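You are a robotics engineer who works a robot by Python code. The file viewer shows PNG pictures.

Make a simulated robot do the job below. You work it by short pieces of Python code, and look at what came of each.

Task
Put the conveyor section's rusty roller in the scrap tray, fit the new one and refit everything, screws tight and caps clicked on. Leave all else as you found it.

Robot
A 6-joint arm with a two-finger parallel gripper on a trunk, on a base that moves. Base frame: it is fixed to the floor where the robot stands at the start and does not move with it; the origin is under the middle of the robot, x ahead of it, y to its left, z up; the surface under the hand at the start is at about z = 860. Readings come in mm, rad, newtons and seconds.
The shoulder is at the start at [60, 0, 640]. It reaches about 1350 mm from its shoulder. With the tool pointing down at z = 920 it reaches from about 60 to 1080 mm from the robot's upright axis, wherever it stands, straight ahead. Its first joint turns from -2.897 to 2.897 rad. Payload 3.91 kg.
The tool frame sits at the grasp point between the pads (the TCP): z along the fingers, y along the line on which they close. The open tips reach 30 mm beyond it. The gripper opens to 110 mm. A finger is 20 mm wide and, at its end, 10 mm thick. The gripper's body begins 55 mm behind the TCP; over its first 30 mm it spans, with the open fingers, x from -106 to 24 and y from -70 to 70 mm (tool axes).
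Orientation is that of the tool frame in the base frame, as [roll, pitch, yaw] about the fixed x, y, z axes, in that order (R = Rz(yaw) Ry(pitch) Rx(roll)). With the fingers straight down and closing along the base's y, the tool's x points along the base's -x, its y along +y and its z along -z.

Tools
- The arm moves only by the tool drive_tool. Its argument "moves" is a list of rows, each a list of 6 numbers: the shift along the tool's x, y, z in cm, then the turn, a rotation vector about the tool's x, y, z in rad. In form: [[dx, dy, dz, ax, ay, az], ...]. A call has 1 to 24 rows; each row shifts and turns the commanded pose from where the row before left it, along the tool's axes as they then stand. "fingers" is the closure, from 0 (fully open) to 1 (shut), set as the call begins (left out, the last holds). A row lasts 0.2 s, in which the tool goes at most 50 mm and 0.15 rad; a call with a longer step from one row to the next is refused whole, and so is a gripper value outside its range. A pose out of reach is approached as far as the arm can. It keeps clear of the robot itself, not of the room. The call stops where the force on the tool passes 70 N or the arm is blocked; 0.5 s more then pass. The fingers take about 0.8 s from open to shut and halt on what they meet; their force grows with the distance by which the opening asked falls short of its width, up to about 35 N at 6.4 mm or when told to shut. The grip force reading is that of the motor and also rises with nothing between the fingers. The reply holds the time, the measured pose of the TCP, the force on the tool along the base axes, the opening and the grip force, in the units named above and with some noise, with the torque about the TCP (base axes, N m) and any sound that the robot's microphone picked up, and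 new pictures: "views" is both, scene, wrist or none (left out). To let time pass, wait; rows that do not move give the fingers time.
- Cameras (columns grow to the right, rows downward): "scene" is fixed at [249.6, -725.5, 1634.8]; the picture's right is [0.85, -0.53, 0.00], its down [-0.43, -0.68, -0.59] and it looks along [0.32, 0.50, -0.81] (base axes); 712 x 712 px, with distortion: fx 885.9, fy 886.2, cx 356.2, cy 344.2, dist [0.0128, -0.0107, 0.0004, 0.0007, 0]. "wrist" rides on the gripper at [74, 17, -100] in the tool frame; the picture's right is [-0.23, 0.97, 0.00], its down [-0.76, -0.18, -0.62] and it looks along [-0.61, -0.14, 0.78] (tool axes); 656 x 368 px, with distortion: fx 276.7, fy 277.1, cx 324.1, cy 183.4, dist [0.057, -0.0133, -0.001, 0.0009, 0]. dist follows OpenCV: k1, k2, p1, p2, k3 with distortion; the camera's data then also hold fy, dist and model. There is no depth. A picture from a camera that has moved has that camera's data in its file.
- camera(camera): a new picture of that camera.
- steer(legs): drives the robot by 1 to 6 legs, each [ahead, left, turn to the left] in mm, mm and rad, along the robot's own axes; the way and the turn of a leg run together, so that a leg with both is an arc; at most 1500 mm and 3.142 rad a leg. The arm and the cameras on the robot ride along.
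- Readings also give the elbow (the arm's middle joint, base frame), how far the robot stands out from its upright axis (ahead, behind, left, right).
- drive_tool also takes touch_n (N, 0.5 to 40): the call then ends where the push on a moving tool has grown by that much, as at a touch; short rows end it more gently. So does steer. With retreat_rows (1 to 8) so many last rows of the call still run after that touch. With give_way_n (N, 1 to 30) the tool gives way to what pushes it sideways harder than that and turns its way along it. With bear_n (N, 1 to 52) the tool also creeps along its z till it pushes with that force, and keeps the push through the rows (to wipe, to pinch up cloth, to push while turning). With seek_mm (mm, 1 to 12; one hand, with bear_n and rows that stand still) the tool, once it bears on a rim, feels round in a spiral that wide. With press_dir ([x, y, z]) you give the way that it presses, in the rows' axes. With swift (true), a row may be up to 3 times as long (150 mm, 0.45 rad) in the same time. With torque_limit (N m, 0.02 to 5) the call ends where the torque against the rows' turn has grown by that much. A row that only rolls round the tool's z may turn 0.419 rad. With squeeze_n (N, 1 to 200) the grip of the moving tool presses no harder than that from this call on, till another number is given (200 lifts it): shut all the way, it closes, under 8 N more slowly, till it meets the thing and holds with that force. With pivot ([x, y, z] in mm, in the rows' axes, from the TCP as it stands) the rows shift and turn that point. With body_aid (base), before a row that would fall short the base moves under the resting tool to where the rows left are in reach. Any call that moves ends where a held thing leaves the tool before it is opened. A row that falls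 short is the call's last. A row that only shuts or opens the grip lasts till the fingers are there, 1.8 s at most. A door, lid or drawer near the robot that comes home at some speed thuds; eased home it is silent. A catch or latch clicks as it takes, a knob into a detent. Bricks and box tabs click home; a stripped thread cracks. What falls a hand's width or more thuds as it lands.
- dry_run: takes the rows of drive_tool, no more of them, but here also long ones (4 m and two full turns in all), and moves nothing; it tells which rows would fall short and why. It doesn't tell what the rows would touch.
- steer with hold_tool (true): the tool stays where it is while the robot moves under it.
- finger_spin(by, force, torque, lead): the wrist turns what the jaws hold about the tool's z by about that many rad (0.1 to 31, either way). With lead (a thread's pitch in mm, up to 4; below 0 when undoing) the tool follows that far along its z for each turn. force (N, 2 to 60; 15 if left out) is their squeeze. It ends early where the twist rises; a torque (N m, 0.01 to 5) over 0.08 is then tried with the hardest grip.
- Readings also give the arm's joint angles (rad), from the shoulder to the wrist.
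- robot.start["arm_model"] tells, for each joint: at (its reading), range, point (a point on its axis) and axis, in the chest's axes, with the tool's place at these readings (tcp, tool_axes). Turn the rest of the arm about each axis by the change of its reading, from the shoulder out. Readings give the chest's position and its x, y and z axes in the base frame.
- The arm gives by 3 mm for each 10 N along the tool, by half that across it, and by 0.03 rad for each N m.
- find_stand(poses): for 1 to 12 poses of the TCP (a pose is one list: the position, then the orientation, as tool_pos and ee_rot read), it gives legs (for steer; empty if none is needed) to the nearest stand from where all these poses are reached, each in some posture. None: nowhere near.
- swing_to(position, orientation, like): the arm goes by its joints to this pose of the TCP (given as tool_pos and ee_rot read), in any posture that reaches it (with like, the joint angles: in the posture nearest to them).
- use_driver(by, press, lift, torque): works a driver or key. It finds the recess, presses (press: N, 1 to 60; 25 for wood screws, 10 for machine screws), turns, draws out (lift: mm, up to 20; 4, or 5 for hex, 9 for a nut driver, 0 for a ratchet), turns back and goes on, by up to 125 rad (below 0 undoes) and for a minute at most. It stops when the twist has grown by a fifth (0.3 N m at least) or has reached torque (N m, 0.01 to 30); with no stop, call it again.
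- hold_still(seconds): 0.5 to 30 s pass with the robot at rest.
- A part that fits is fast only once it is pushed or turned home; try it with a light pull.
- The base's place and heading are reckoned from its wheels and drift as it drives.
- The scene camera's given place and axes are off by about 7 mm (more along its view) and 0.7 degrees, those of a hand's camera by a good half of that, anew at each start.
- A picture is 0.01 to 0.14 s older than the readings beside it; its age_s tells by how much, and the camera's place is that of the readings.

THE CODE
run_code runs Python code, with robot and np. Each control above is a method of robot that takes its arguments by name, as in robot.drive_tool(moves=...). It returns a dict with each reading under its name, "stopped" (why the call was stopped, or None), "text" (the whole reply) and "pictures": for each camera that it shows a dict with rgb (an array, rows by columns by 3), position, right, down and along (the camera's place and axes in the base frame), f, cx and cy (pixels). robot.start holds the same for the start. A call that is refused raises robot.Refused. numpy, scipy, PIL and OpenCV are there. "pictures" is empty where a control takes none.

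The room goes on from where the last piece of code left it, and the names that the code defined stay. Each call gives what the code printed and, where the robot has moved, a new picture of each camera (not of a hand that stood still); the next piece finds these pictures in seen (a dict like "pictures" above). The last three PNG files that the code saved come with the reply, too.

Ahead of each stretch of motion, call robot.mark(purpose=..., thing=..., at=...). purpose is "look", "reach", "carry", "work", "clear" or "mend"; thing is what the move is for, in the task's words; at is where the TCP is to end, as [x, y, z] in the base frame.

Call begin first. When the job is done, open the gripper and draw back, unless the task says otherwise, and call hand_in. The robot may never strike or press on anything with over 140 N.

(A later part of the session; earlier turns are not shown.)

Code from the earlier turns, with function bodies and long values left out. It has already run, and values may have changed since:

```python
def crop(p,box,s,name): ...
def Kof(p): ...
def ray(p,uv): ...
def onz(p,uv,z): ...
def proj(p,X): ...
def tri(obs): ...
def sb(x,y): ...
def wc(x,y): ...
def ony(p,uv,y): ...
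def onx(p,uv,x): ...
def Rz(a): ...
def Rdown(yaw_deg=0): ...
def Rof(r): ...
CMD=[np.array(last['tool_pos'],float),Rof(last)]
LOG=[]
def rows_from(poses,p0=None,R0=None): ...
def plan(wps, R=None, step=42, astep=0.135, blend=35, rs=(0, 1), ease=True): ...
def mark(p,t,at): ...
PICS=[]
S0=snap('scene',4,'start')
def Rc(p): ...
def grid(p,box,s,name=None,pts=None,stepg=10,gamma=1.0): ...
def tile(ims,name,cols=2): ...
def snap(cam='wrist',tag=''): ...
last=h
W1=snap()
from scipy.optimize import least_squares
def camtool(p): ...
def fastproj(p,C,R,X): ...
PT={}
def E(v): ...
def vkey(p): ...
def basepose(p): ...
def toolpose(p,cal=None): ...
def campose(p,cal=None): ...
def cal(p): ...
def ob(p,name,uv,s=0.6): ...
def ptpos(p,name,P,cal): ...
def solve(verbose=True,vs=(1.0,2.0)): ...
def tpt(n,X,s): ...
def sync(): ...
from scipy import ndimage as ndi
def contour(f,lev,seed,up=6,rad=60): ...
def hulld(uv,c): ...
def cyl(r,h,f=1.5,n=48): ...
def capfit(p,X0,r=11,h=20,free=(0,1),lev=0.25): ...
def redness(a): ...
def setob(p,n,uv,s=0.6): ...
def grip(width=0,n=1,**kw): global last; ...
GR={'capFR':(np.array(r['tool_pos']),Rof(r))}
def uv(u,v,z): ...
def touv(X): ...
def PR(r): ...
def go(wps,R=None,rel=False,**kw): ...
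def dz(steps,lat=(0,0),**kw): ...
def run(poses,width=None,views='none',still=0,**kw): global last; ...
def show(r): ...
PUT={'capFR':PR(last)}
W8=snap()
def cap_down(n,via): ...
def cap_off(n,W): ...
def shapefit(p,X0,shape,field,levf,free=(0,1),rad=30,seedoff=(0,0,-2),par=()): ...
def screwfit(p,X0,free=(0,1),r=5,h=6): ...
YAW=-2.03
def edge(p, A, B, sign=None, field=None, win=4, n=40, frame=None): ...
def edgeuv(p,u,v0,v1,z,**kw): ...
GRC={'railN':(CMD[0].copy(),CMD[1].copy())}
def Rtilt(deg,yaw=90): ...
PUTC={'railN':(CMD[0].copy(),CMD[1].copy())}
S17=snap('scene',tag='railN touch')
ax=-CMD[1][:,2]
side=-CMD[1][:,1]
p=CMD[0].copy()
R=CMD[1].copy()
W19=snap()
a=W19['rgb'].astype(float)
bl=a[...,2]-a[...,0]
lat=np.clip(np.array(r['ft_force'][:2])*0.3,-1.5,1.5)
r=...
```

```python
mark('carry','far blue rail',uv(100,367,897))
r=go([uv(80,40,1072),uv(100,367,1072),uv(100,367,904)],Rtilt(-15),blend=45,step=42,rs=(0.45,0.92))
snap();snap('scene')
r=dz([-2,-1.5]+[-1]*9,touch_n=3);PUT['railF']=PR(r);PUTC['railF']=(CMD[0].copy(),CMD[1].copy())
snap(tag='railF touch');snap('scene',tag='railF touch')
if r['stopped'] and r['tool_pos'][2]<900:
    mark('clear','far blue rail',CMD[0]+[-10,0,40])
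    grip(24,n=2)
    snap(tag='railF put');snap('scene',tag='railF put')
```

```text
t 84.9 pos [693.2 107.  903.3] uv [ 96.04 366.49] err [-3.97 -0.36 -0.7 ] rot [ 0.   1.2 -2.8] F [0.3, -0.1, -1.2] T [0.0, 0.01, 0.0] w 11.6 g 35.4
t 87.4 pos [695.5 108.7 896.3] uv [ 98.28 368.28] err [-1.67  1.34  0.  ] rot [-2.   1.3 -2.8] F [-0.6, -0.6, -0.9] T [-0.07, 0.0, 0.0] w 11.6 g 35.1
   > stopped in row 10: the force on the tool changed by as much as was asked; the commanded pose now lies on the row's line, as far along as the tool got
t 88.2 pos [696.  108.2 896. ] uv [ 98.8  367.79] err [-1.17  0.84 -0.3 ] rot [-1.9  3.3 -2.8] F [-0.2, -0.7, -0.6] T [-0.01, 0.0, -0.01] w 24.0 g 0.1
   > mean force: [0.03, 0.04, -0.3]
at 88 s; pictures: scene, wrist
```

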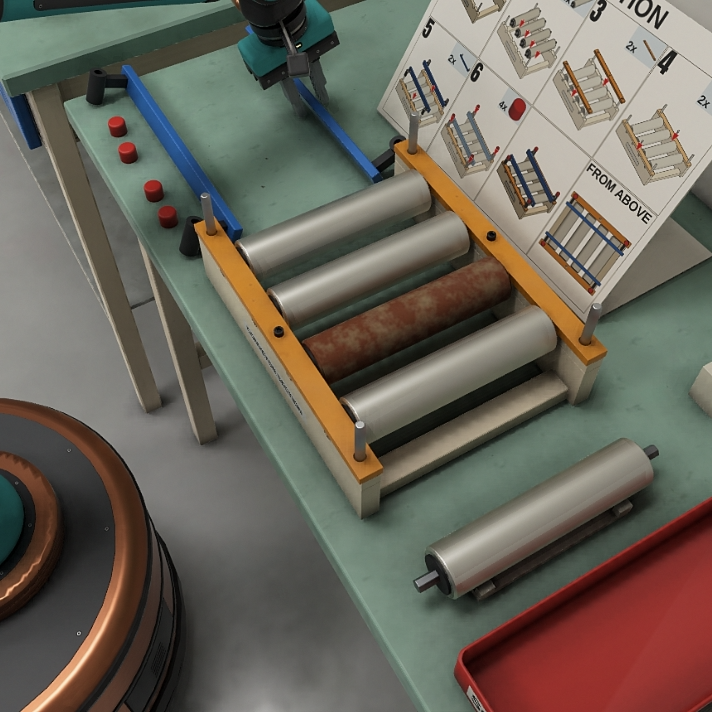

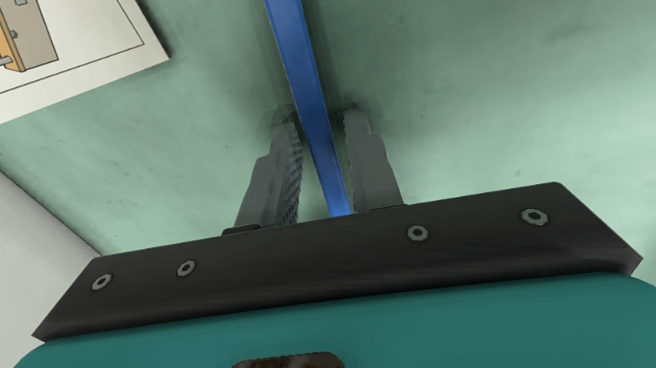

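```python
tile([grid(W8,(0,190,100,310),7),grid(PICS[15],(0,190,100,310),7),grid(S0,(672,350,712,430),10)],'a.png',cols=3)
C1=cal(W1)
for z in (905,910): print([onz(C1,q,z) for q in [(278.7,144),(263.3,136.7),(286.3,132),(293.7,152.3),(271,157)]])
print([onz(C1,q,860) for q in [(268.5,122),(289,117.5),(295.5,136)]])
```

```text
[array([ 820.13, -504.31,  905.  ]), array([ 802.7 , -521.95,  905.  ]), array([ 804.14, -486.41,  905.  ]), array([ 839.86, -487.1 ,  905.  ]), array([ 838.83, -524.15,  905.  ])]
[array([ 817.59, -502.71,  910.  ]), array([ 800.39, -520.11,  910.  ]), array([ 801.81, -485.05,  910.  ]), array([ 837.04, -485.73,  910.  ]), array([ 836.03, -522.28,  910.  ])]
[array([ 801.08, -520.23,  860.  ]), array([ 802.19, -485.88,  860.  ]), array([ 835.97, -486.35,  860.  ])]
at 88 s; pictures: none, as the robot has not moved
```

View /workdir/runs/start0/a.png

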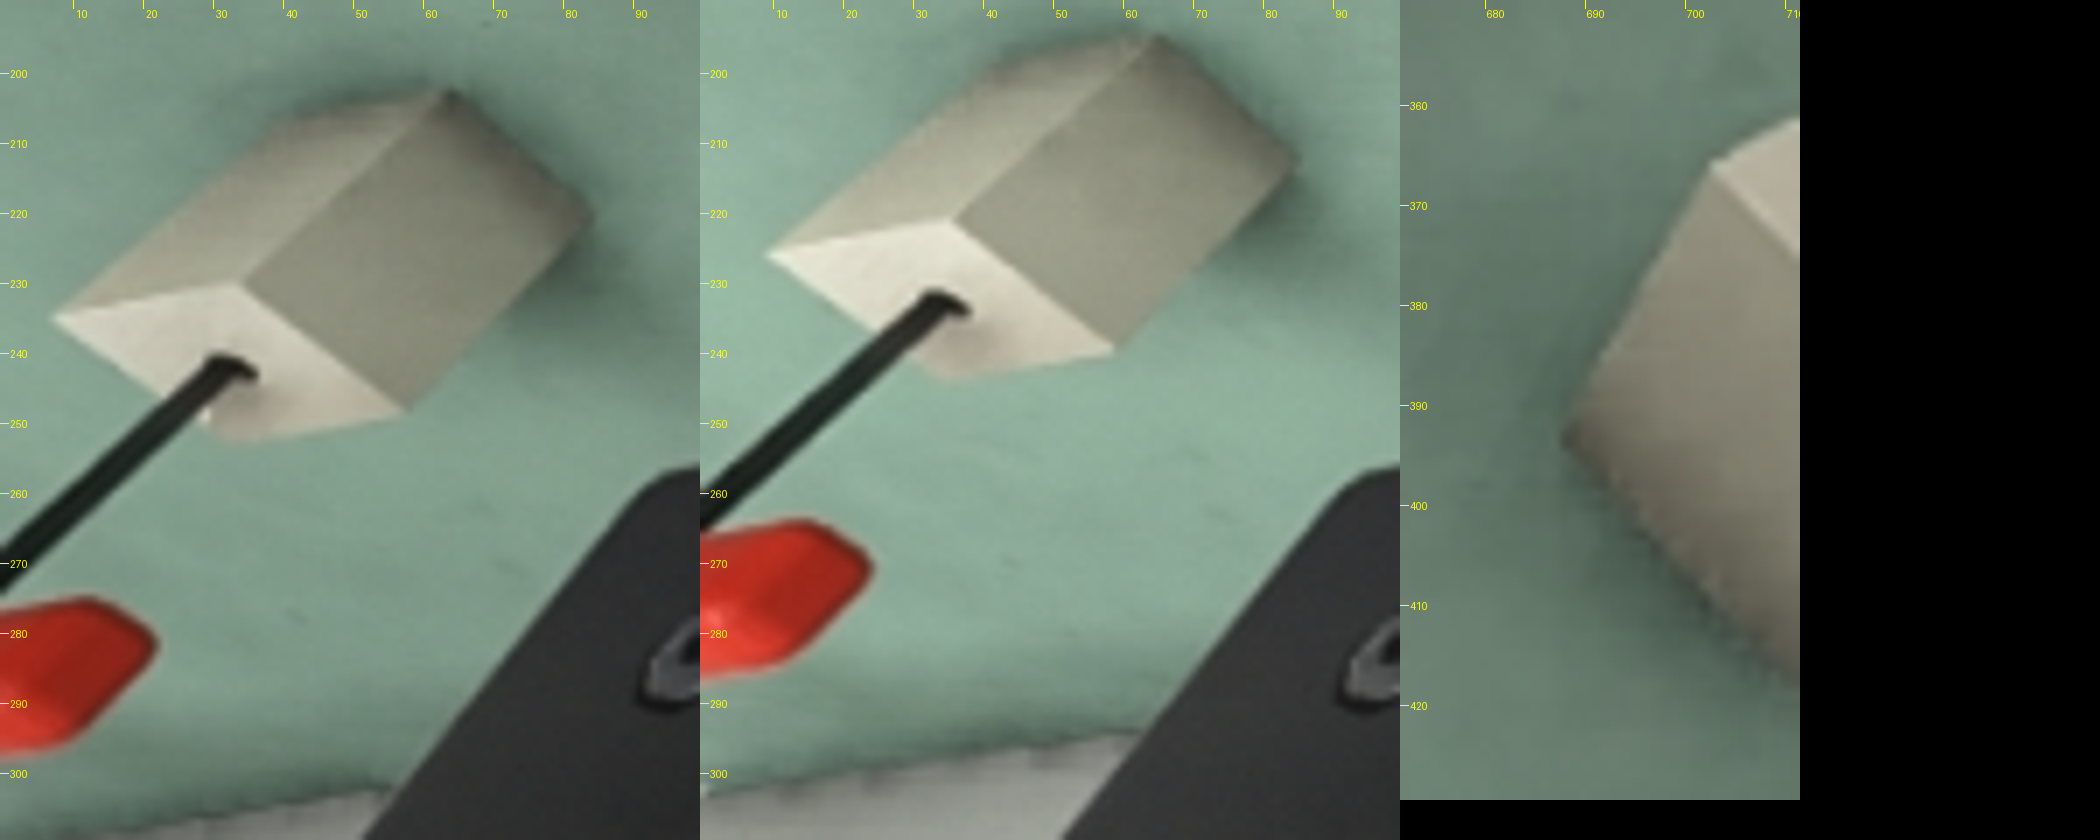

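```python
C8=cal(W8);SC=cal(S0)
print('top NL',tri([(C1,(286.3,132)),(C8,(33.7,230)),(SC,(702.3,366))]))
print('top NR',tri([(C1,(263.3,136.7)),(C8,(7,235))]))
print('top FL',tri([(C1,(293.7,152.3)),(C8,(57.5,248.3))]))
print('hole',tri([(C1,(278.7,144.3)),(C8,(31.5,242))]))
print('handle left end',tri([(C1,(299,163)),(C8,(11.5,285))]))
X=tri([(C1,(299,163)),(C8,(11.5,285))])[0]
print(onz(C1,(246.5,173.5),X[2]),onz(C1,(273,168),X[2]))
print(robot.dry_run(moves=rows_from(plan([[818,-503,1090]],Rdown(88),step=200,astep=0.5)))['text'])
```

```text
top NL (array([ 803.42, -485.79,  907.33]), [0.33, 0.13, 0.23])
top NR (array([ 801.71, -520.88,  907.93]), [0.33, 0.33])
top FL (array([ 838.04, -486.32,  907.89]), [0.17, 0.17])
hole (array([ 818.68, -503.16,  909.13]), [0.15, 0.15])
handle left end (array([ 820.22, -467.36,  971.69]), [0.58, 0.58])
[ 817.45 -540.33  971.69] [ 818.2  -502.99  971.69]
every row is in reach
at 88 s; pictures: scene, wrist
```

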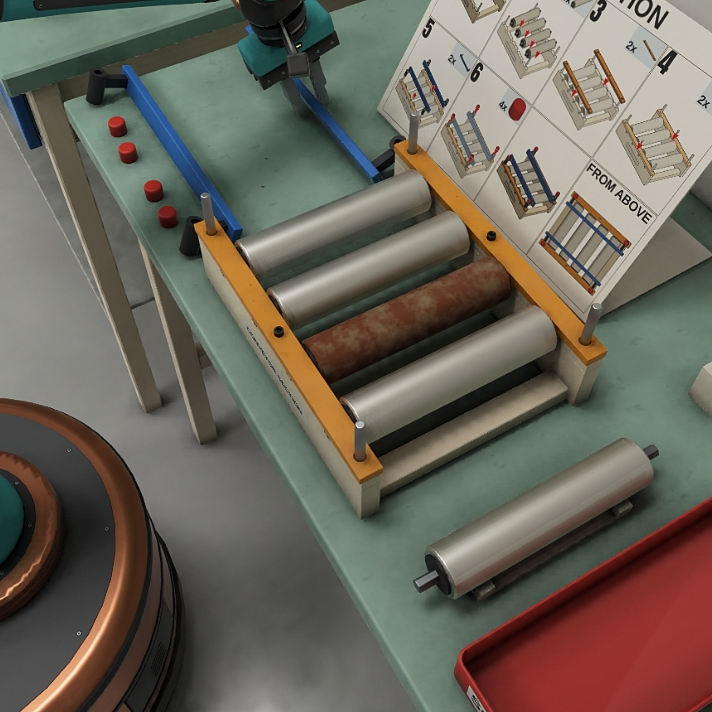

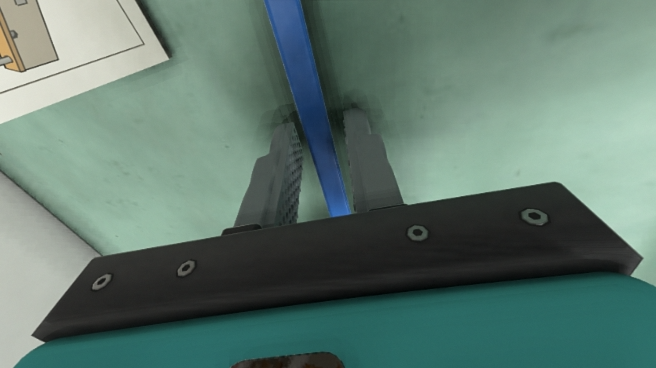

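```python
ax=-CMD[1][:,2];side=CMD[1][:,1]
p=CMD[0].copy();R=CMD[1].copy()
run([(p+ax*s+side*1.0,R) for s in (5,15,30)],width=26)
mark('reach','hex key',[819,-503.3,978])
r=go([CMD[0]+ax*60+[0,0,40],uv(80,190,1075),[790,-470,1080],[819,-503.3,1060],[819,-503.3,1022]],Rdown(YAW+90),blend=50,step=46,rs=(0,0.4),width=44)
WK=snap(tag='key above');SK=snap('scene')
grid(WK,(240,20,420,200),6,'a.png',pts=proj(cal(WK),[[819,-503.3,972],[819,-503.3,908]]))
```

```text
t 89.3 pos [687.  106.4 924.8] uv [ 89.87 365.68] err [-1.45 -1.27 -0.22] rot [ 1.9 -1.9 -4.8] F [-0.3, -0.3, 0.4] T [0.02, -0.03, -0.03] w 26.1 g 0.0
t 94.0 pos [ 818.6 -502.8 1020.7] uv [ 242.97 -238.48] err [-0.4  0.5 -1.3] rot [-2.   0.7  3.2] F [-0.3, -0.4, 0.6] T [0.01, -0.05, -0.01] w 44.1 g 0.0
at 94 s; pictures: scene, wrist, a.png
```

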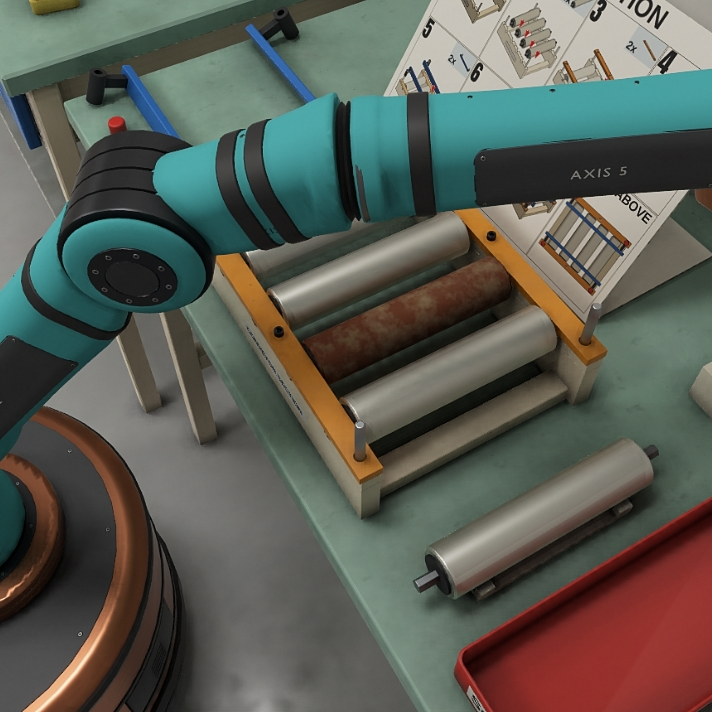

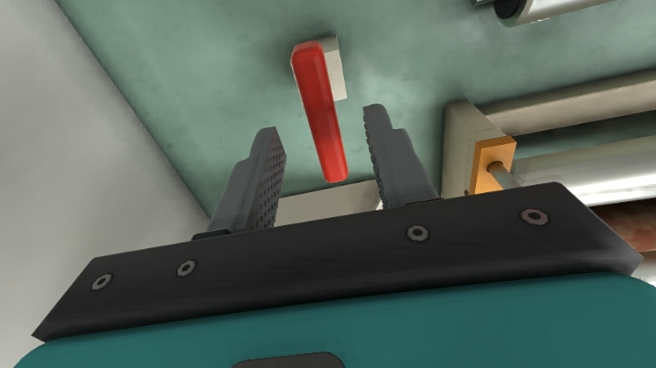

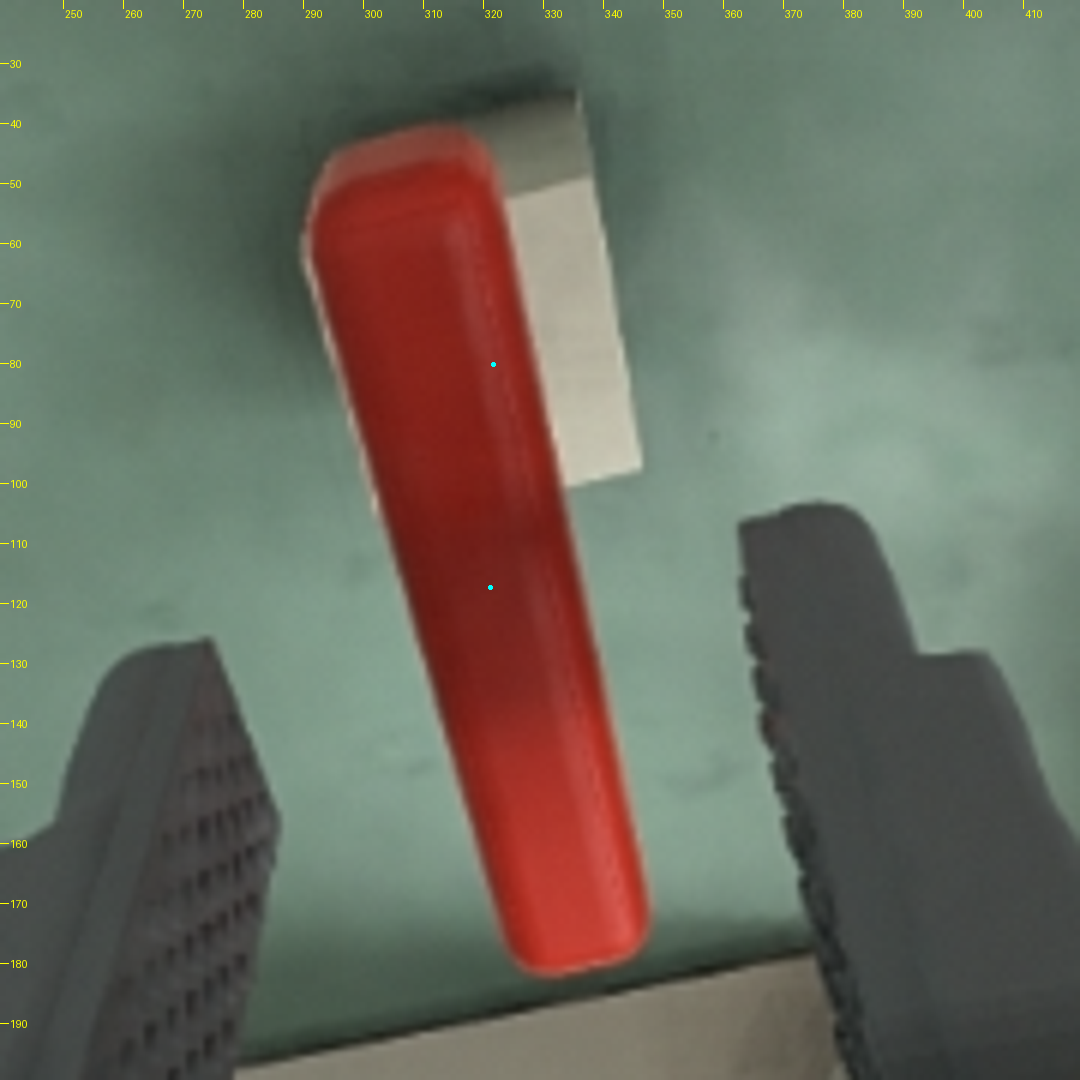

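```python
_s=np.array([[np.cos(a)*np.cos(b),np.sin(a)*np.cos(b),np.sin(b)] for a in np.linspace(0,2*np.pi,16,endpoint=False) for b in np.linspace(-np.pi/2,np.pi/2,9)])
def rbox(a,b,c,r):
    return np.vstack([_s*r+[sx*(a/2-r),sy*(b/2-r),sz*(c/2-r)] for sx in(-1,1) for sy in(-1,1) for sz in(-1,1)])
cs=[(p,contour(redness(p['rgb']),0.2,proj(cal(p),[819,-503.3,975]),rad=100)) for p in (W1,WK)]
def f(x):
    B=x[:3]+rbox(*x[4:8])@Rz(x[3]).T
    return np.concatenate([hulld(fastproj(p,*campose(p),B),c) for p,c in cs])
s=least_squares(f,[819,-503.3,972,-0.03,16,76,16,4],loss='soft_l1',f_scale=0.4,diff_step=1e-6)
print(s.x,np.degrees(s.x[3]),np.std(s.fun));KEY=s.x.copy()
CK=cal(WK);print([onz(CK,q,908) for q in [(338,48.7),(346.8,97.3)]])
print(last['elbow'],last['joint angles'])
```

```text
[ 818.25 -501.88  973.25   -0.03   15.08   79.41   19.96    4.42] -1.8870684267348954 0.2886465159365199
[array([ 802.4 , -521.06,  908.  ]), array([ 803.39, -485.77,  908.  ])]
[366.2, -205.7, 1108.0] [0.586, 0.59, 0.0, 0.836, 0.0, 1.709, -2.126]
at 94 s; pictures: none, as the robot has not moved
```

```python
def f(x):
    B=x[:3]+rbox(*x[4:8])@(Rz(x[3])@E([x[8],x[9],0])).T
    return np.r_[np.concatenate([hulld(fastproj(p,*campose(p),B),c) for p,c in cs]),x[9]*20]
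s=least_squares(f,np.r_[KEY,0,0],loss='soft_l1',f_scale=0.4,x_scale=[1,1,1,.01,1,1,1,1,.01,.01])
print(s.x,s.x[8:]*1000,np.std(s.fun))
def darkline(p,rows,x0f,half=6):
    a=p['rgb'].astype(float).mean(2);o=[]
    for y in rows:
        x0=int(round(x0f(y)));s=a[y,x0-half:x0+half+1];bg=np.linspace(s[:2].mean(),s[-2:].mean(),len(s));w=np.clip((bg-s)/bg-0.08,0,None)
        o.append((x0-half+(w*np.arange(len(s))).sum()/w.sum(),y))
    return o
for q in darkline(W1,range(146,160,2),lambda y:278.3-(y-144)*0.23): print(q,onx(C1,q,819.5))
for q in darkline(W8,range(246,266,3),lambda y:27-(y-243.5)*1.03,half=6): print(q,ony(C8,q,-503))
print('block centre',np.mean([onz(C1,q,908) for q in [(263.3,136.7),(286.3,132),(293.7,152.3),(271,157)]],0))
```

```text
[ 818.25 -501.91  973.25   -0.03   15.29   79.36   20.07    4.53    0.     -0.02] [  2.54 -21.13] 0.2825962001926164
(np.float64(278.55183795995373), 146) [ 819.5  -503.36  912.4 ]
(np.float64(277.8927370202836), 148) [ 819.5  -503.66  918.05]
(np.float64(277.4930845423632), 150) [ 819.5  -503.53  923.76]
(np.float64(277.009867494579), 152) [ 819.5  -503.54  929.29]
(np.float64(276.30479188757715), 154) [ 819.5  -503.91  934.56]
(np.float64(275.82063009345734), 156) [ 819.5  -503.91  939.87]
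(np.float64(275.45432987607137), 158) [ 819.5  -503.73  945.14]
(np.float64(26.78088560186552), 246) [ 818.42 -503.    915.64]
(np.float64(23.374611328322302), 249) [ 818.27 -503.    920.21]
(np.float64(20.350968580570708), 252) [ 818.41 -503.    924.47]
(np.float64(16.999439598048948), 255) [ 818.3  -503.    928.82]
(np.float64(13.885624163661472), 258) [ 818.36 -503.    932.96]
(np.float64(10.597139584498475), 261) [ 818.3 -503.   937.1]
(np.float64(7.294077819207707), 264) [ 818.23 -503.    941.17]
block centre [ 819.84 -503.94  908.  ]
at 94 s; pictures: none, as the robot has not moved
```

```python
r=go([[818.4,-502.5,983]],Rdown(-1.9+90),rel=True,step=16,width=32)
WK2=snap(tag='key around')
c=contour(redness(WK2['rgb']),0.2,proj(cal(WK2),[818.4,-520,980]),rad=140)
grid(WK2,(240,20,420,220),5,'a.png',pts=proj(cal(WK2),KEY[:3]+rbox(*KEY[4:8])[::7]@Rz(KEY[3]).T))
```

```text
t 95.2 pos [ 817.5 -502.6  983.2] uv [ 241.86 -238.32] err [-1.3  0.4 -1.1] rot [-2.   1.2  4.2] F [0.1, 0.8, 0.1] T [-0.01, 0.0, 0.0] w 31.8 g 0.0
at 95 s; pictures: scene, wrist, a.png
```

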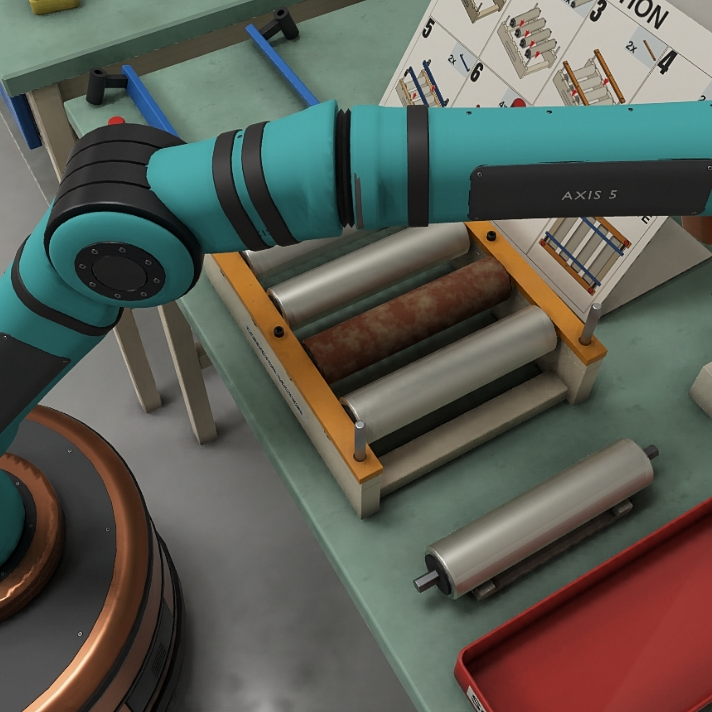

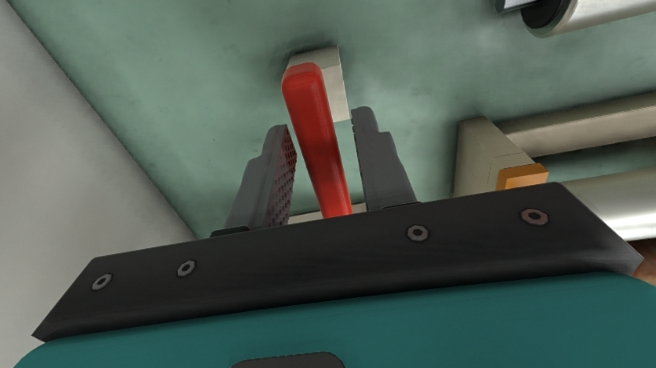

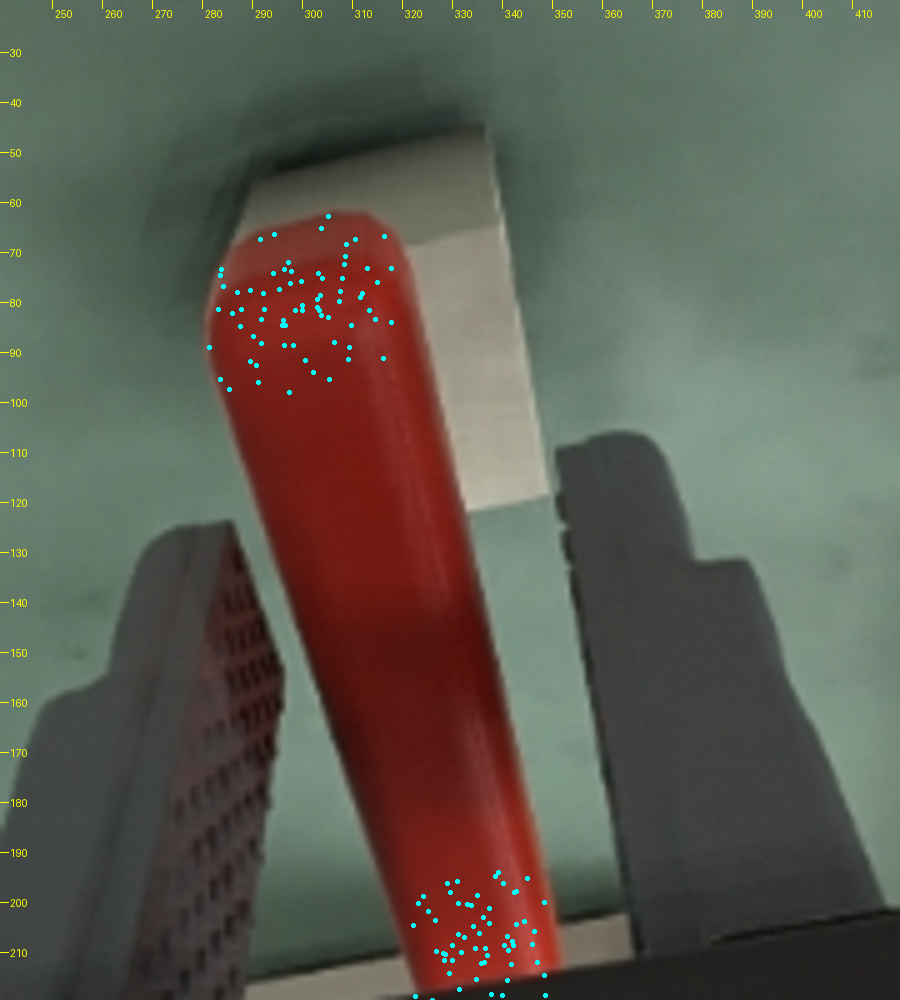

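```python
r=grip(0);GR['key']=PR(r);GRC['key']=(CMD[0].copy(),CMD[1].copy())
WK3=snap(tag='key gripped')
assert 13<r['gripper_width']<18
mark('carry','hex key',[PT['scrF'][0],PT['scrF'][1],1075])
r=dz([4,8,12,16,18],touch_n=15)
WK4=snap(tag='key out')
if not r['stopped']:
    s=PT['scrF']
    r=go([CMD[0]+[0,0,65],[s[0],s[1],1110],[s[0],s[1],1085]],Rdown(YAW+90),blend=40,step=44)
    WK5=snap(tag='key over F');SK5=snap('scene',tag='key over F')
    grid(SK5,(450,90,560,260),6,'a.png')
```

```text
t 96.0 pos [ 817.3 -502.6  983.3] uv [ 241.66 -238.33] err [-1.5  0.4 -1. ] rot [-3.  -0.9 -4.8] F [2.3, 0.2, -0.3] T [-0.02, -0.08, 0.01] w 15.6 g 35.3
   > mean force: [0.64, -0.02, 0.09]
t 98.8 pos [ 815.9 -500.6 1040.1] uv [ 240.19 -236.38] err [-2.9  2.4 -2.2] rot [ 0.1  3.2 -2.8] F [0.0, 0.3, -0.1] T [-0.03, 0.03, 0.02] w 15.2 g 35.0
t 101.1 pos [ 709.  -259.8 1084.9] uv [124.83   0.48] err [ 0.08  0.64 -0.1 ] rot [ 2.1  2.5 -3.8] F [0.8, -0.4, -1.4] T [-0.02, 0.0, 0.0] w 15.2 g 34.9
at 101 s; pictures: scene, wrist, a.png
```

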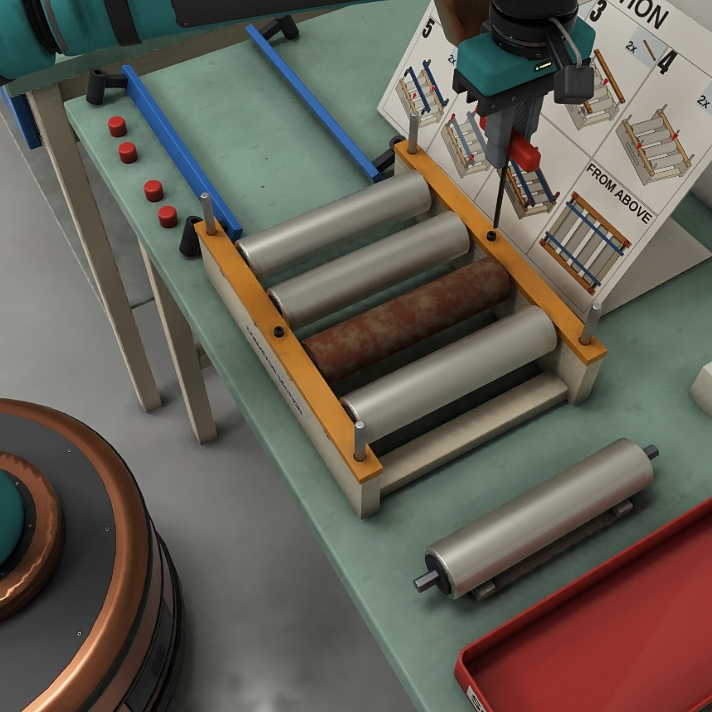

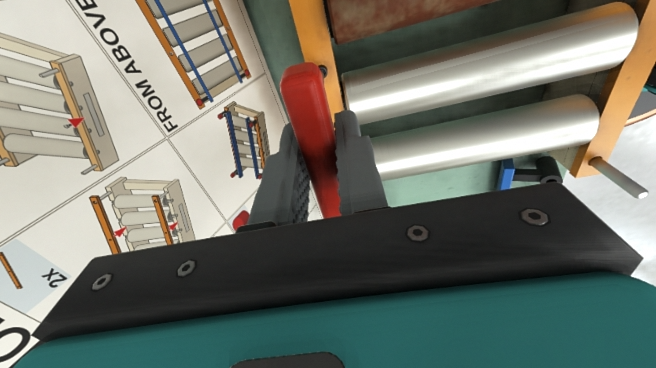

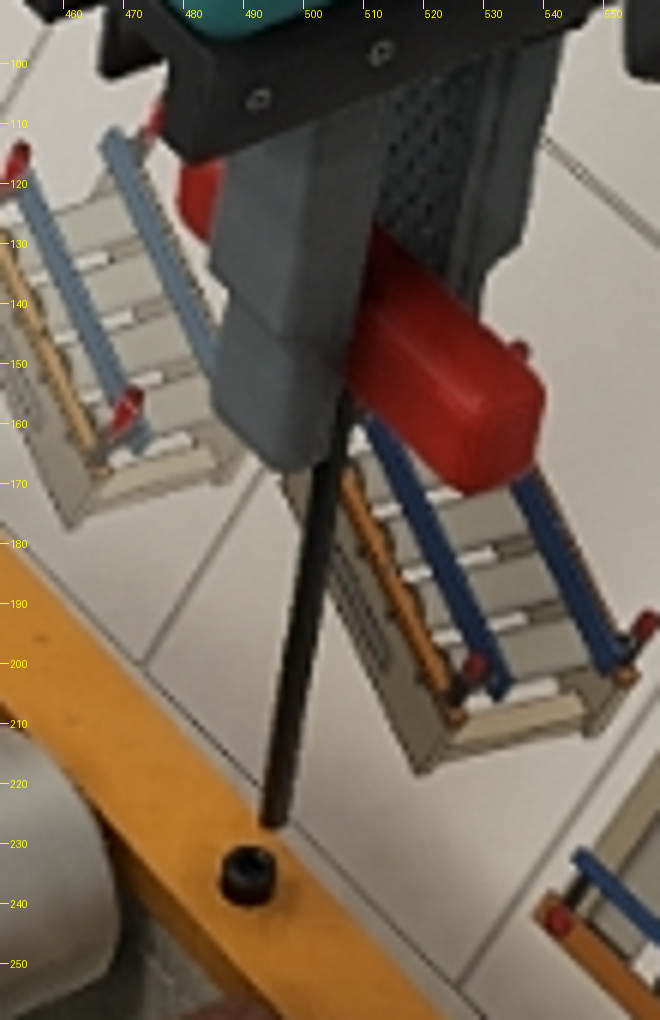

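```python
SC=cal(S0)
t,Rm=SK5['tp'],SK5['tR']
for L in (30,60,100,110,115,120): print(L,proj(SC,t+Rm@[0,0,L]))
print('screw',proj(SC,PT['scrF']),screwfit(SK5,PT['scrF'],free=(0,1,3,4)))
for q in darkline(SK5,range(198,220,4),lambda y:495.2+(226-y)*0.17,half=5): print(q)
for z in (961,963,965,967,969): print(z,touv(onz(SC,(495.2,225.7),z)))
tile([grid(SK5,(478,205,512,247),20,pts=proj(SC,[t+Rm@[0,0,L] for L in (100,110,120)])),grid(WK5,(300,50,342,92),20,pts=proj(cal(WK5),[PT['scrF'],t+Rm@[0,0,120]]))],'a.png')
tile([grid(p,(270,50,350,130),6) for p in (WK2,WK3,WK4,WK5)],'b.png',cols=4)
```

```text
30 [504.81 154.94]
60 [500.53 178.37]
100 [495.18 207.61]
110 [493.91 214.6 ]
115 [493.28 218.04]
120 [492.66 221.45]
screw [491.22 233.86] (array([ 709.16, -260.51,  947.03,    4.69,    5.52]), array([491.44, 233.82]), 0.11)
(np.float64(499.3752900732681), 198)
(np.float64(498.73360167160877), 202)
(np.float64(498.0843150845635), 206)
(np.float64(497.3192643985308), 210)
(np.float64(496.86228990022926), 214)
(np.float64(496.2450722733246), 218)
961 [125.89  -2.69 961.  ]
963 [124.56  -4.12 963.  ]
965 [123.23  -5.55 965.  ]
967 [121.91  -6.98 967.  ]
969 [120.58  -8.41 969.  ]
at 101 s; pictures: a.png, b.png
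```

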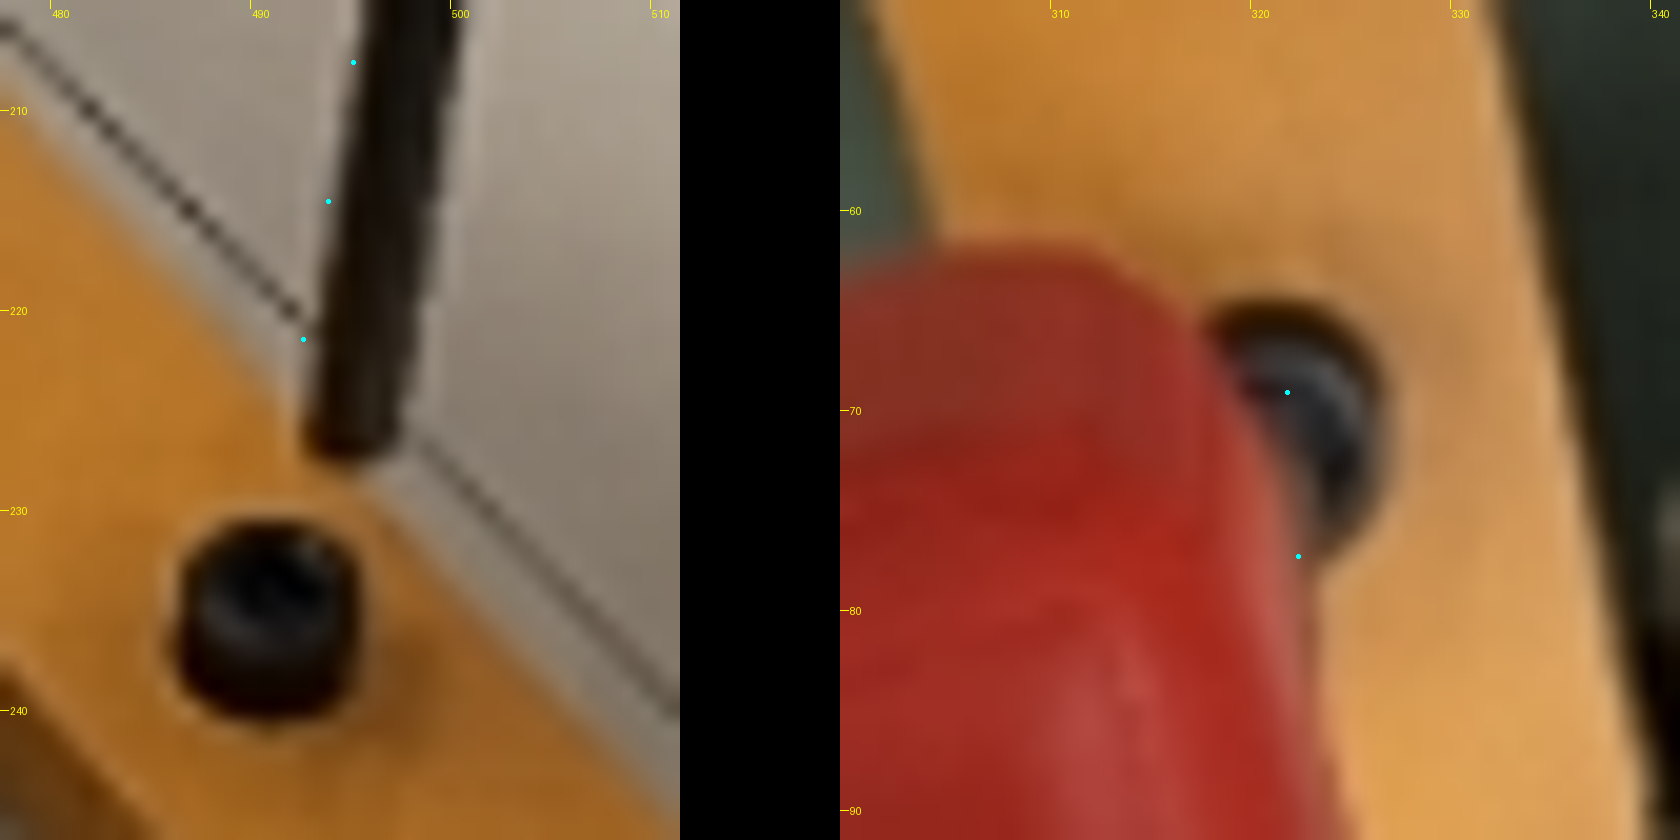

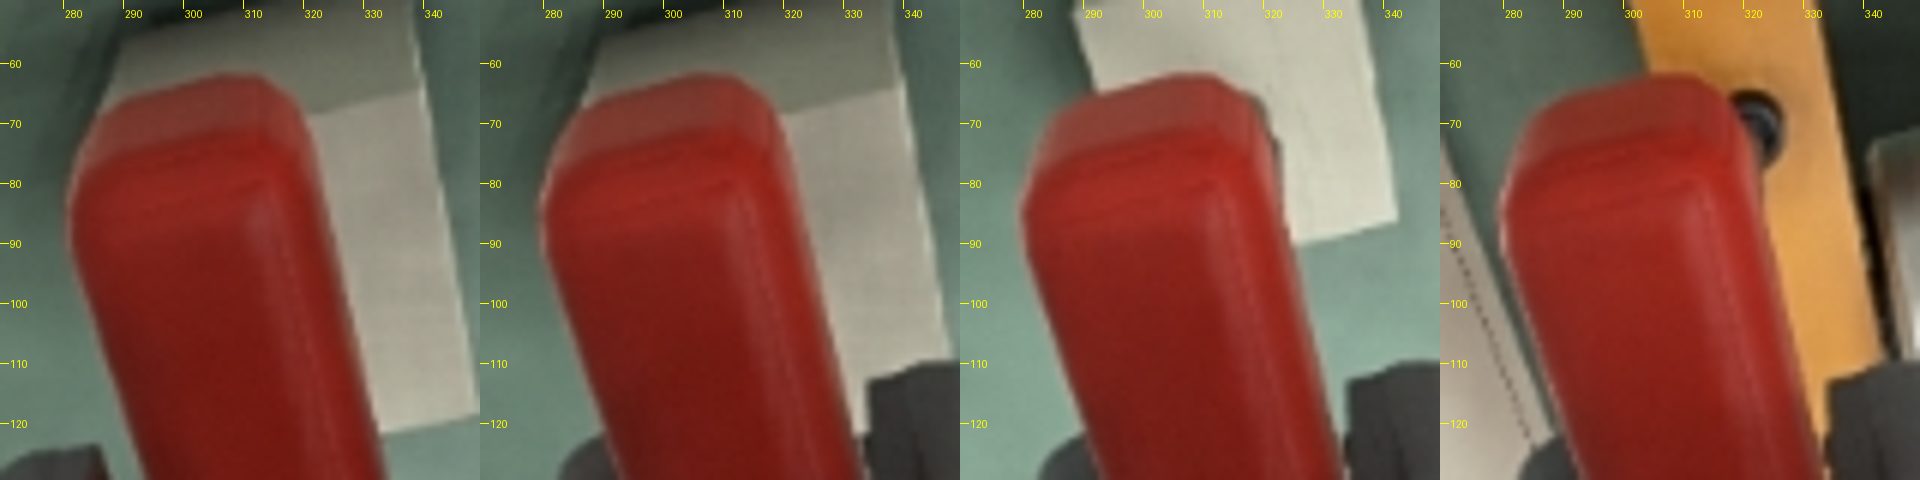

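```python
def nudge(du,dv,dzz,n=2,**kw):
    d=Rz(np.radians(YAW))@np.array([du,dv,dzz],float);p=CMD[0].copy();R=CMD[1].copy()
    return run([(p+d*(i+1)/n,R) for i in range(n)],**kw)
mark('work','far screw',CMD[0]+[0,3.3,-9])
r=nudge(0,3.3,-9,n=3)
WK6=snap();SK6=snap('scene')
t,Rm=SK6['tp'],SK6['tR']
def shaft(S,scr,ztip):
    C=cal(S);a=proj(C,[scr[0],scr[1],ztip+15]);b=proj(C,[scr[0],scr[1],ztip+45]);xf=lambda y:a[0]+(y-a[1])*(b[0]-a[0])/(b[1]-a[1])
    q=darkline(S,range(int(b[1]),int(a[1]),3),xf,half=7);return np.round([x-xf(y) for x,y in q],1)
print(shaft(SK6,PT['scrF'],t[2]-122.5))
tile([grid(SK6,(478,205,512,247),20,pts=proj(SC,[PT['scrF']+[0,0,z] for z in (0,t[2]-122.5-947,20,30)])),grid(WK6,(300,50,342,92),20,pts=proj(cal(WK6),[PT['scrF'],t+Rm@[0,0,122.5]]))],'a.png')
```

```text
t 102.1 pos [ 706.6 -258.4 1074.6] uv [122.38   1.8 ] err [-2.44 -1.26 -1.4 ] rot [ 2.1  2.5 -3.8] F [-0.5, -0.4, -0.4] T [-0.01, 0.01, -0.01] w 15.2 g 34.6
[-1.7 -1.7 -1.5 -1.6 -1.6 -1.6 -1.6]
at 102 s; pictures: scene, wrist, a.png
```

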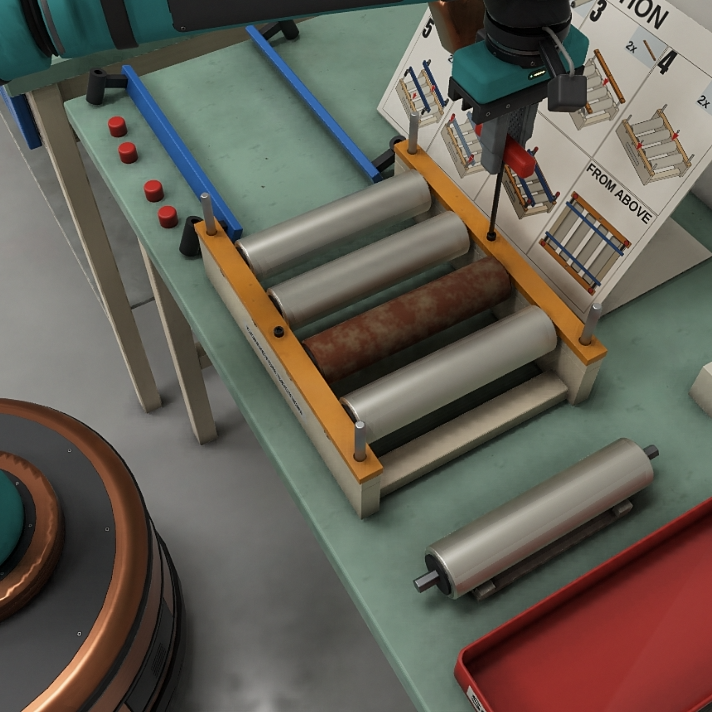

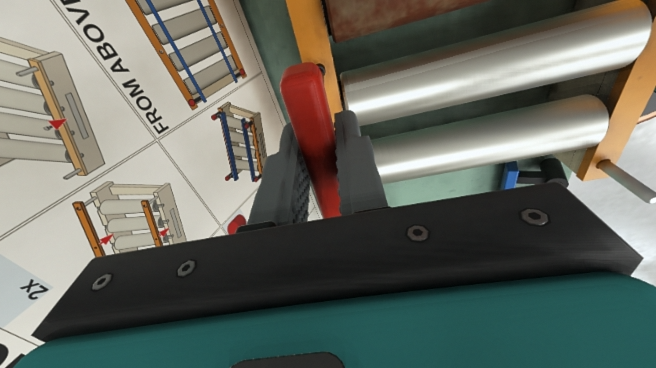

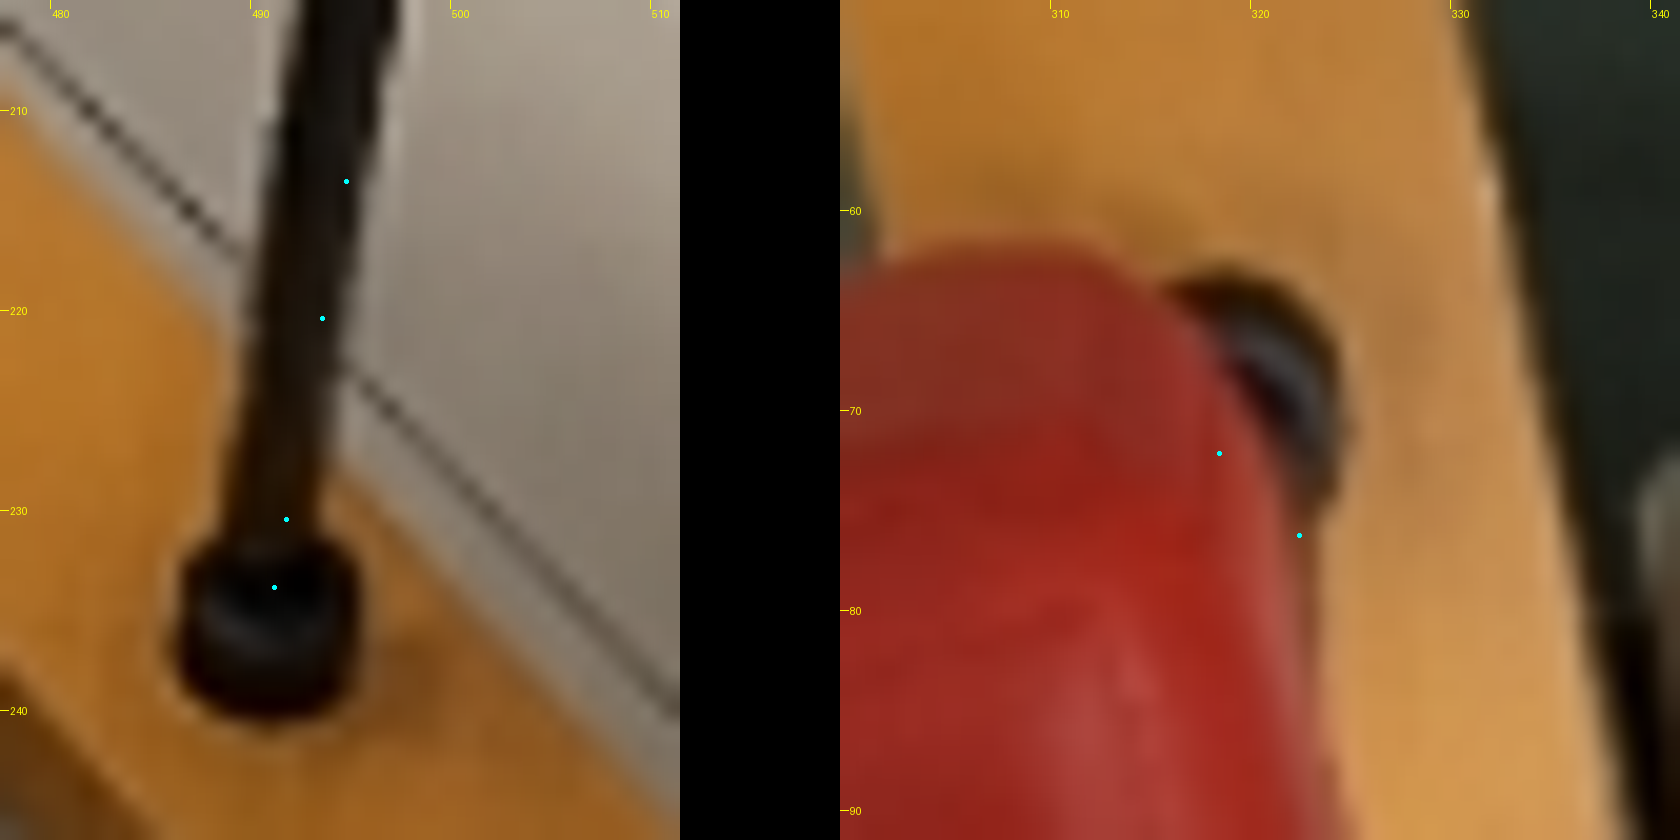

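```python
def screw_in_tool(p,X0,r=4.7,h=5.7,free=(0,1)):
    a=p['rgb'].astype(float);C,R=campose(p);s=fastproj(p,C,R,np.array(X0))[0]
    f=a[...,0]-0.7*a[...,2];si=s.astype(int)
    win=a[max(si[1]-12,0):si[1]+13,si[0]-12:si[0]+13].reshape(-1,3);org=win[(win[:,1]>0.55*win[:,0])&(win[:,0]>1.5*win[:,2])&(win[:,0]>90)]
    bg=np.median(org[:,0]-0.7*org[:,2])
    y0,x0=max(si[1]-6,0),si[0]-6;sub=ndi.uniform_filter(f,3)[y0:si[1]+7,x0:si[0]+7];k=np.unravel_index(np.argmin(sub),sub.shape)
    c=contour(-f,-(bg*0.45+5),(x0+k[1],y0+k[0]),rad=25)
    red=ndi.binary_dilation(redness(p['rgb'])>0.12,iterations=1)|ndi.binary_dilation((a[...,1]<0.5*a[...,0])&(a[...,0]>90),iterations=2)
    c=c[~red[np.round(c[:,1]).astype(int),np.round(c[:,0]).astype(int)]]
    X0=np.array(X0,float)
    s=least_squares(lambda x:hulld(fastproj(p,C,R,X0+[x[0],x[1],0]+cyl(r,h,.5)),c),[0,0],loss='soft_l1',f_scale=0.3)
    X=X0+[s.x[0],s.x[1],0];t,Rm=toolpose(p)
    return X,Rm.T@(X-t),len(c),round(float(np.std(s.fun)),2)
for W,S in ((WK5,SK5),(WK6,SK6)):
    X,Xt,n,sd=screw_in_tool(W,PT['scrF']);print(touv(X),Xt,n,sd)
    t=W['tp']+(PT['scrF']-X);Rm=W['tR']
    a=proj(SC,t+Rm@[0,0,110]);b=proj(SC,t+Rm@[0,0,85]);xf=lambda y:a[0]+(y-a[1])*(b[0]-a[0])/(b[1]-a[1])
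    q=darkline(S,range(int(b[1])+2,int(a[1])+2,3),lambda y:xf(y)+2,half=6);print(np.round([x-xf(y) for x,y in q],1))
    print('px per mm tool x,y',proj(SC,t+Rm@[1,0,110])-a,proj(SC,t+Rm@[0,1,110])-a)
    if W is WK5:
        for L in (120,121,122,123,124):
            o,d=ray(SC,(495.15,225.7));o=Rm.T@(o-t);d=Rm.T@d;print(L,o+d*(L-o[2])/d[2])
```

```text
[126.22   2.45 947.03] [ -1.7   -1.74 137.87] 24 0.18
[1.9 1.8 1.9 1.9 2.1 2.2]
px per mm tool x,y [0.57 0.62] [-0.81  0.36]
120 [  3.57  -0.21 120.  ]
121 [  2.85  -0.87 121.  ]
122 [  2.14  -1.53 122.  ]
123 [  1.42  -2.19 123.  ]
124 [  0.7   -2.86 124.  ]
[124.85  -0.34 947.03] [  2.39  -2.81 127.56] 18 0.11
[2.1 1.9 2.1 1.6 2.2 2.5]
px per mm tool x,y [0.56 0.61] [-0.8   0.35]
at 102 s; pictures: none, as the robot has not moved
```

```python
TIP=np.array([3.1,-0.6,120.6])
def tip_err(n,zhead=None):
    W=snap();S=snap('scene');X0=PT[n].copy()
    if zhead: X0[2]=zhead
    X,Xt,k,sd=screw_in_tool(W,X0)
    e=Rz(-np.radians(YAW))@W['tR']@(Xt-TIP)
    print('screw minus tip (u,v,z)',e,k,sd,'| by readings',Rz(-np.radians(YAW))@(X0-W['tp']-W['tR']@TIP))
    return e,W,S
r=nudge(1.8,0.4,-1,n=2)
e,W,S=tip_err('scrF');print(shaft(S,PT['scrF'],953))
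```

```text
t 102.7 pos [ 707.8 -256.3 1074.2] uv [123.5    3.94] err [-3.05  0.5  -0.8 ] rot [ 2.1  2.5 -3.8] F [0.2, 0.3, -0.9] T [0.03, 0.01, 0.03] w 15.2 g 34.9
screw minus tip (u,v,z) [ 0.77 -0.3  -6.56] 26 0.09 | by readings [ 0.99 -1.23 -6.56]
[-1.6 -1.5 -1.6 -1.4 -1.5 -1.3 -1.6]
at 103 s; pictures: scene, wrist
```

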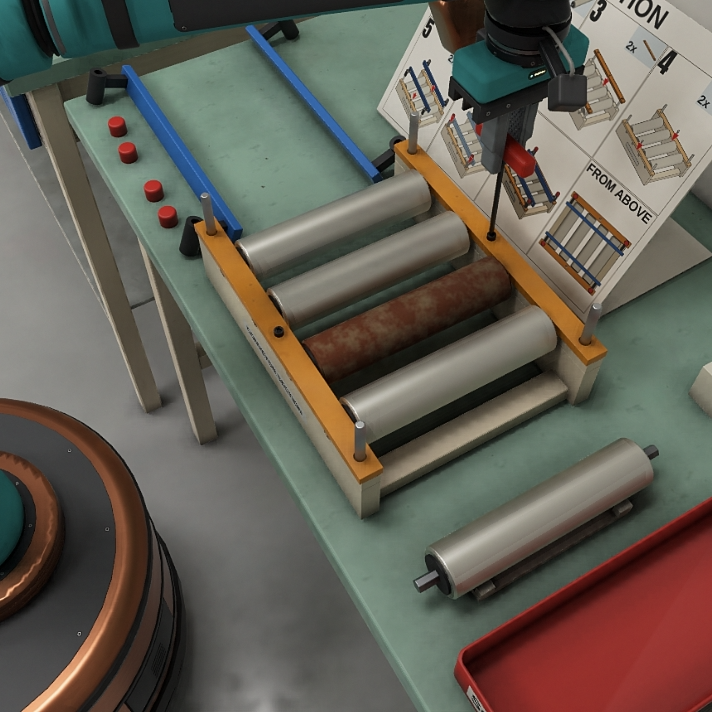

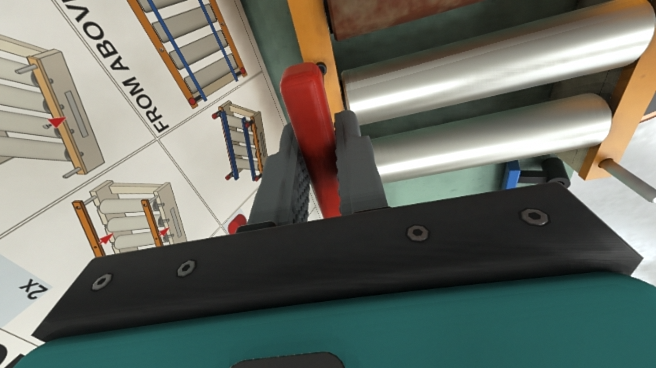

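```python
def drv(**kw):
    global last
    r=robot.use_driver(**kw);last=r;LOG.append(r);CMD[0],CMD[1]=PR(r);show(r)
    t,Rm=PR(r);print('tip',touv(t+Rm@TIP),'tool z',Rm[:,2]*1000,'yaw',np.degrees(np.arctan2(-Rm[1,0],-Rm[0,0])),r['joint angles']);return r
r=drv(by=-19,press=10,lift=5)
S=snap('scene');W=snap()
grid(S,(470,195,520,250),16,'a.png')
```

```text
t 165.2 pos [ 709.  -255.4 1075.9] uv [124.67   4.88] err [0. 0. 0.] rot [0. 0. 0.] F [0.6, -0.7, 0.8] T [-0.01, -0.02, 0.01] w 15.1 g 34.6
   > mean force: [0.01, 0.02, 2.66]
   > turned: 0.0
   > stopped: the bit has found no recess
tip [122.5    6.41 955.29] tool z [   0.52   -5.61 -999.98] yaw -57.27244028297768 [0.374, 0.175, 0.0, 1.356, -0.002, 1.606, 0.627]
at 165 s; pictures: scene, wrist, a.png
```

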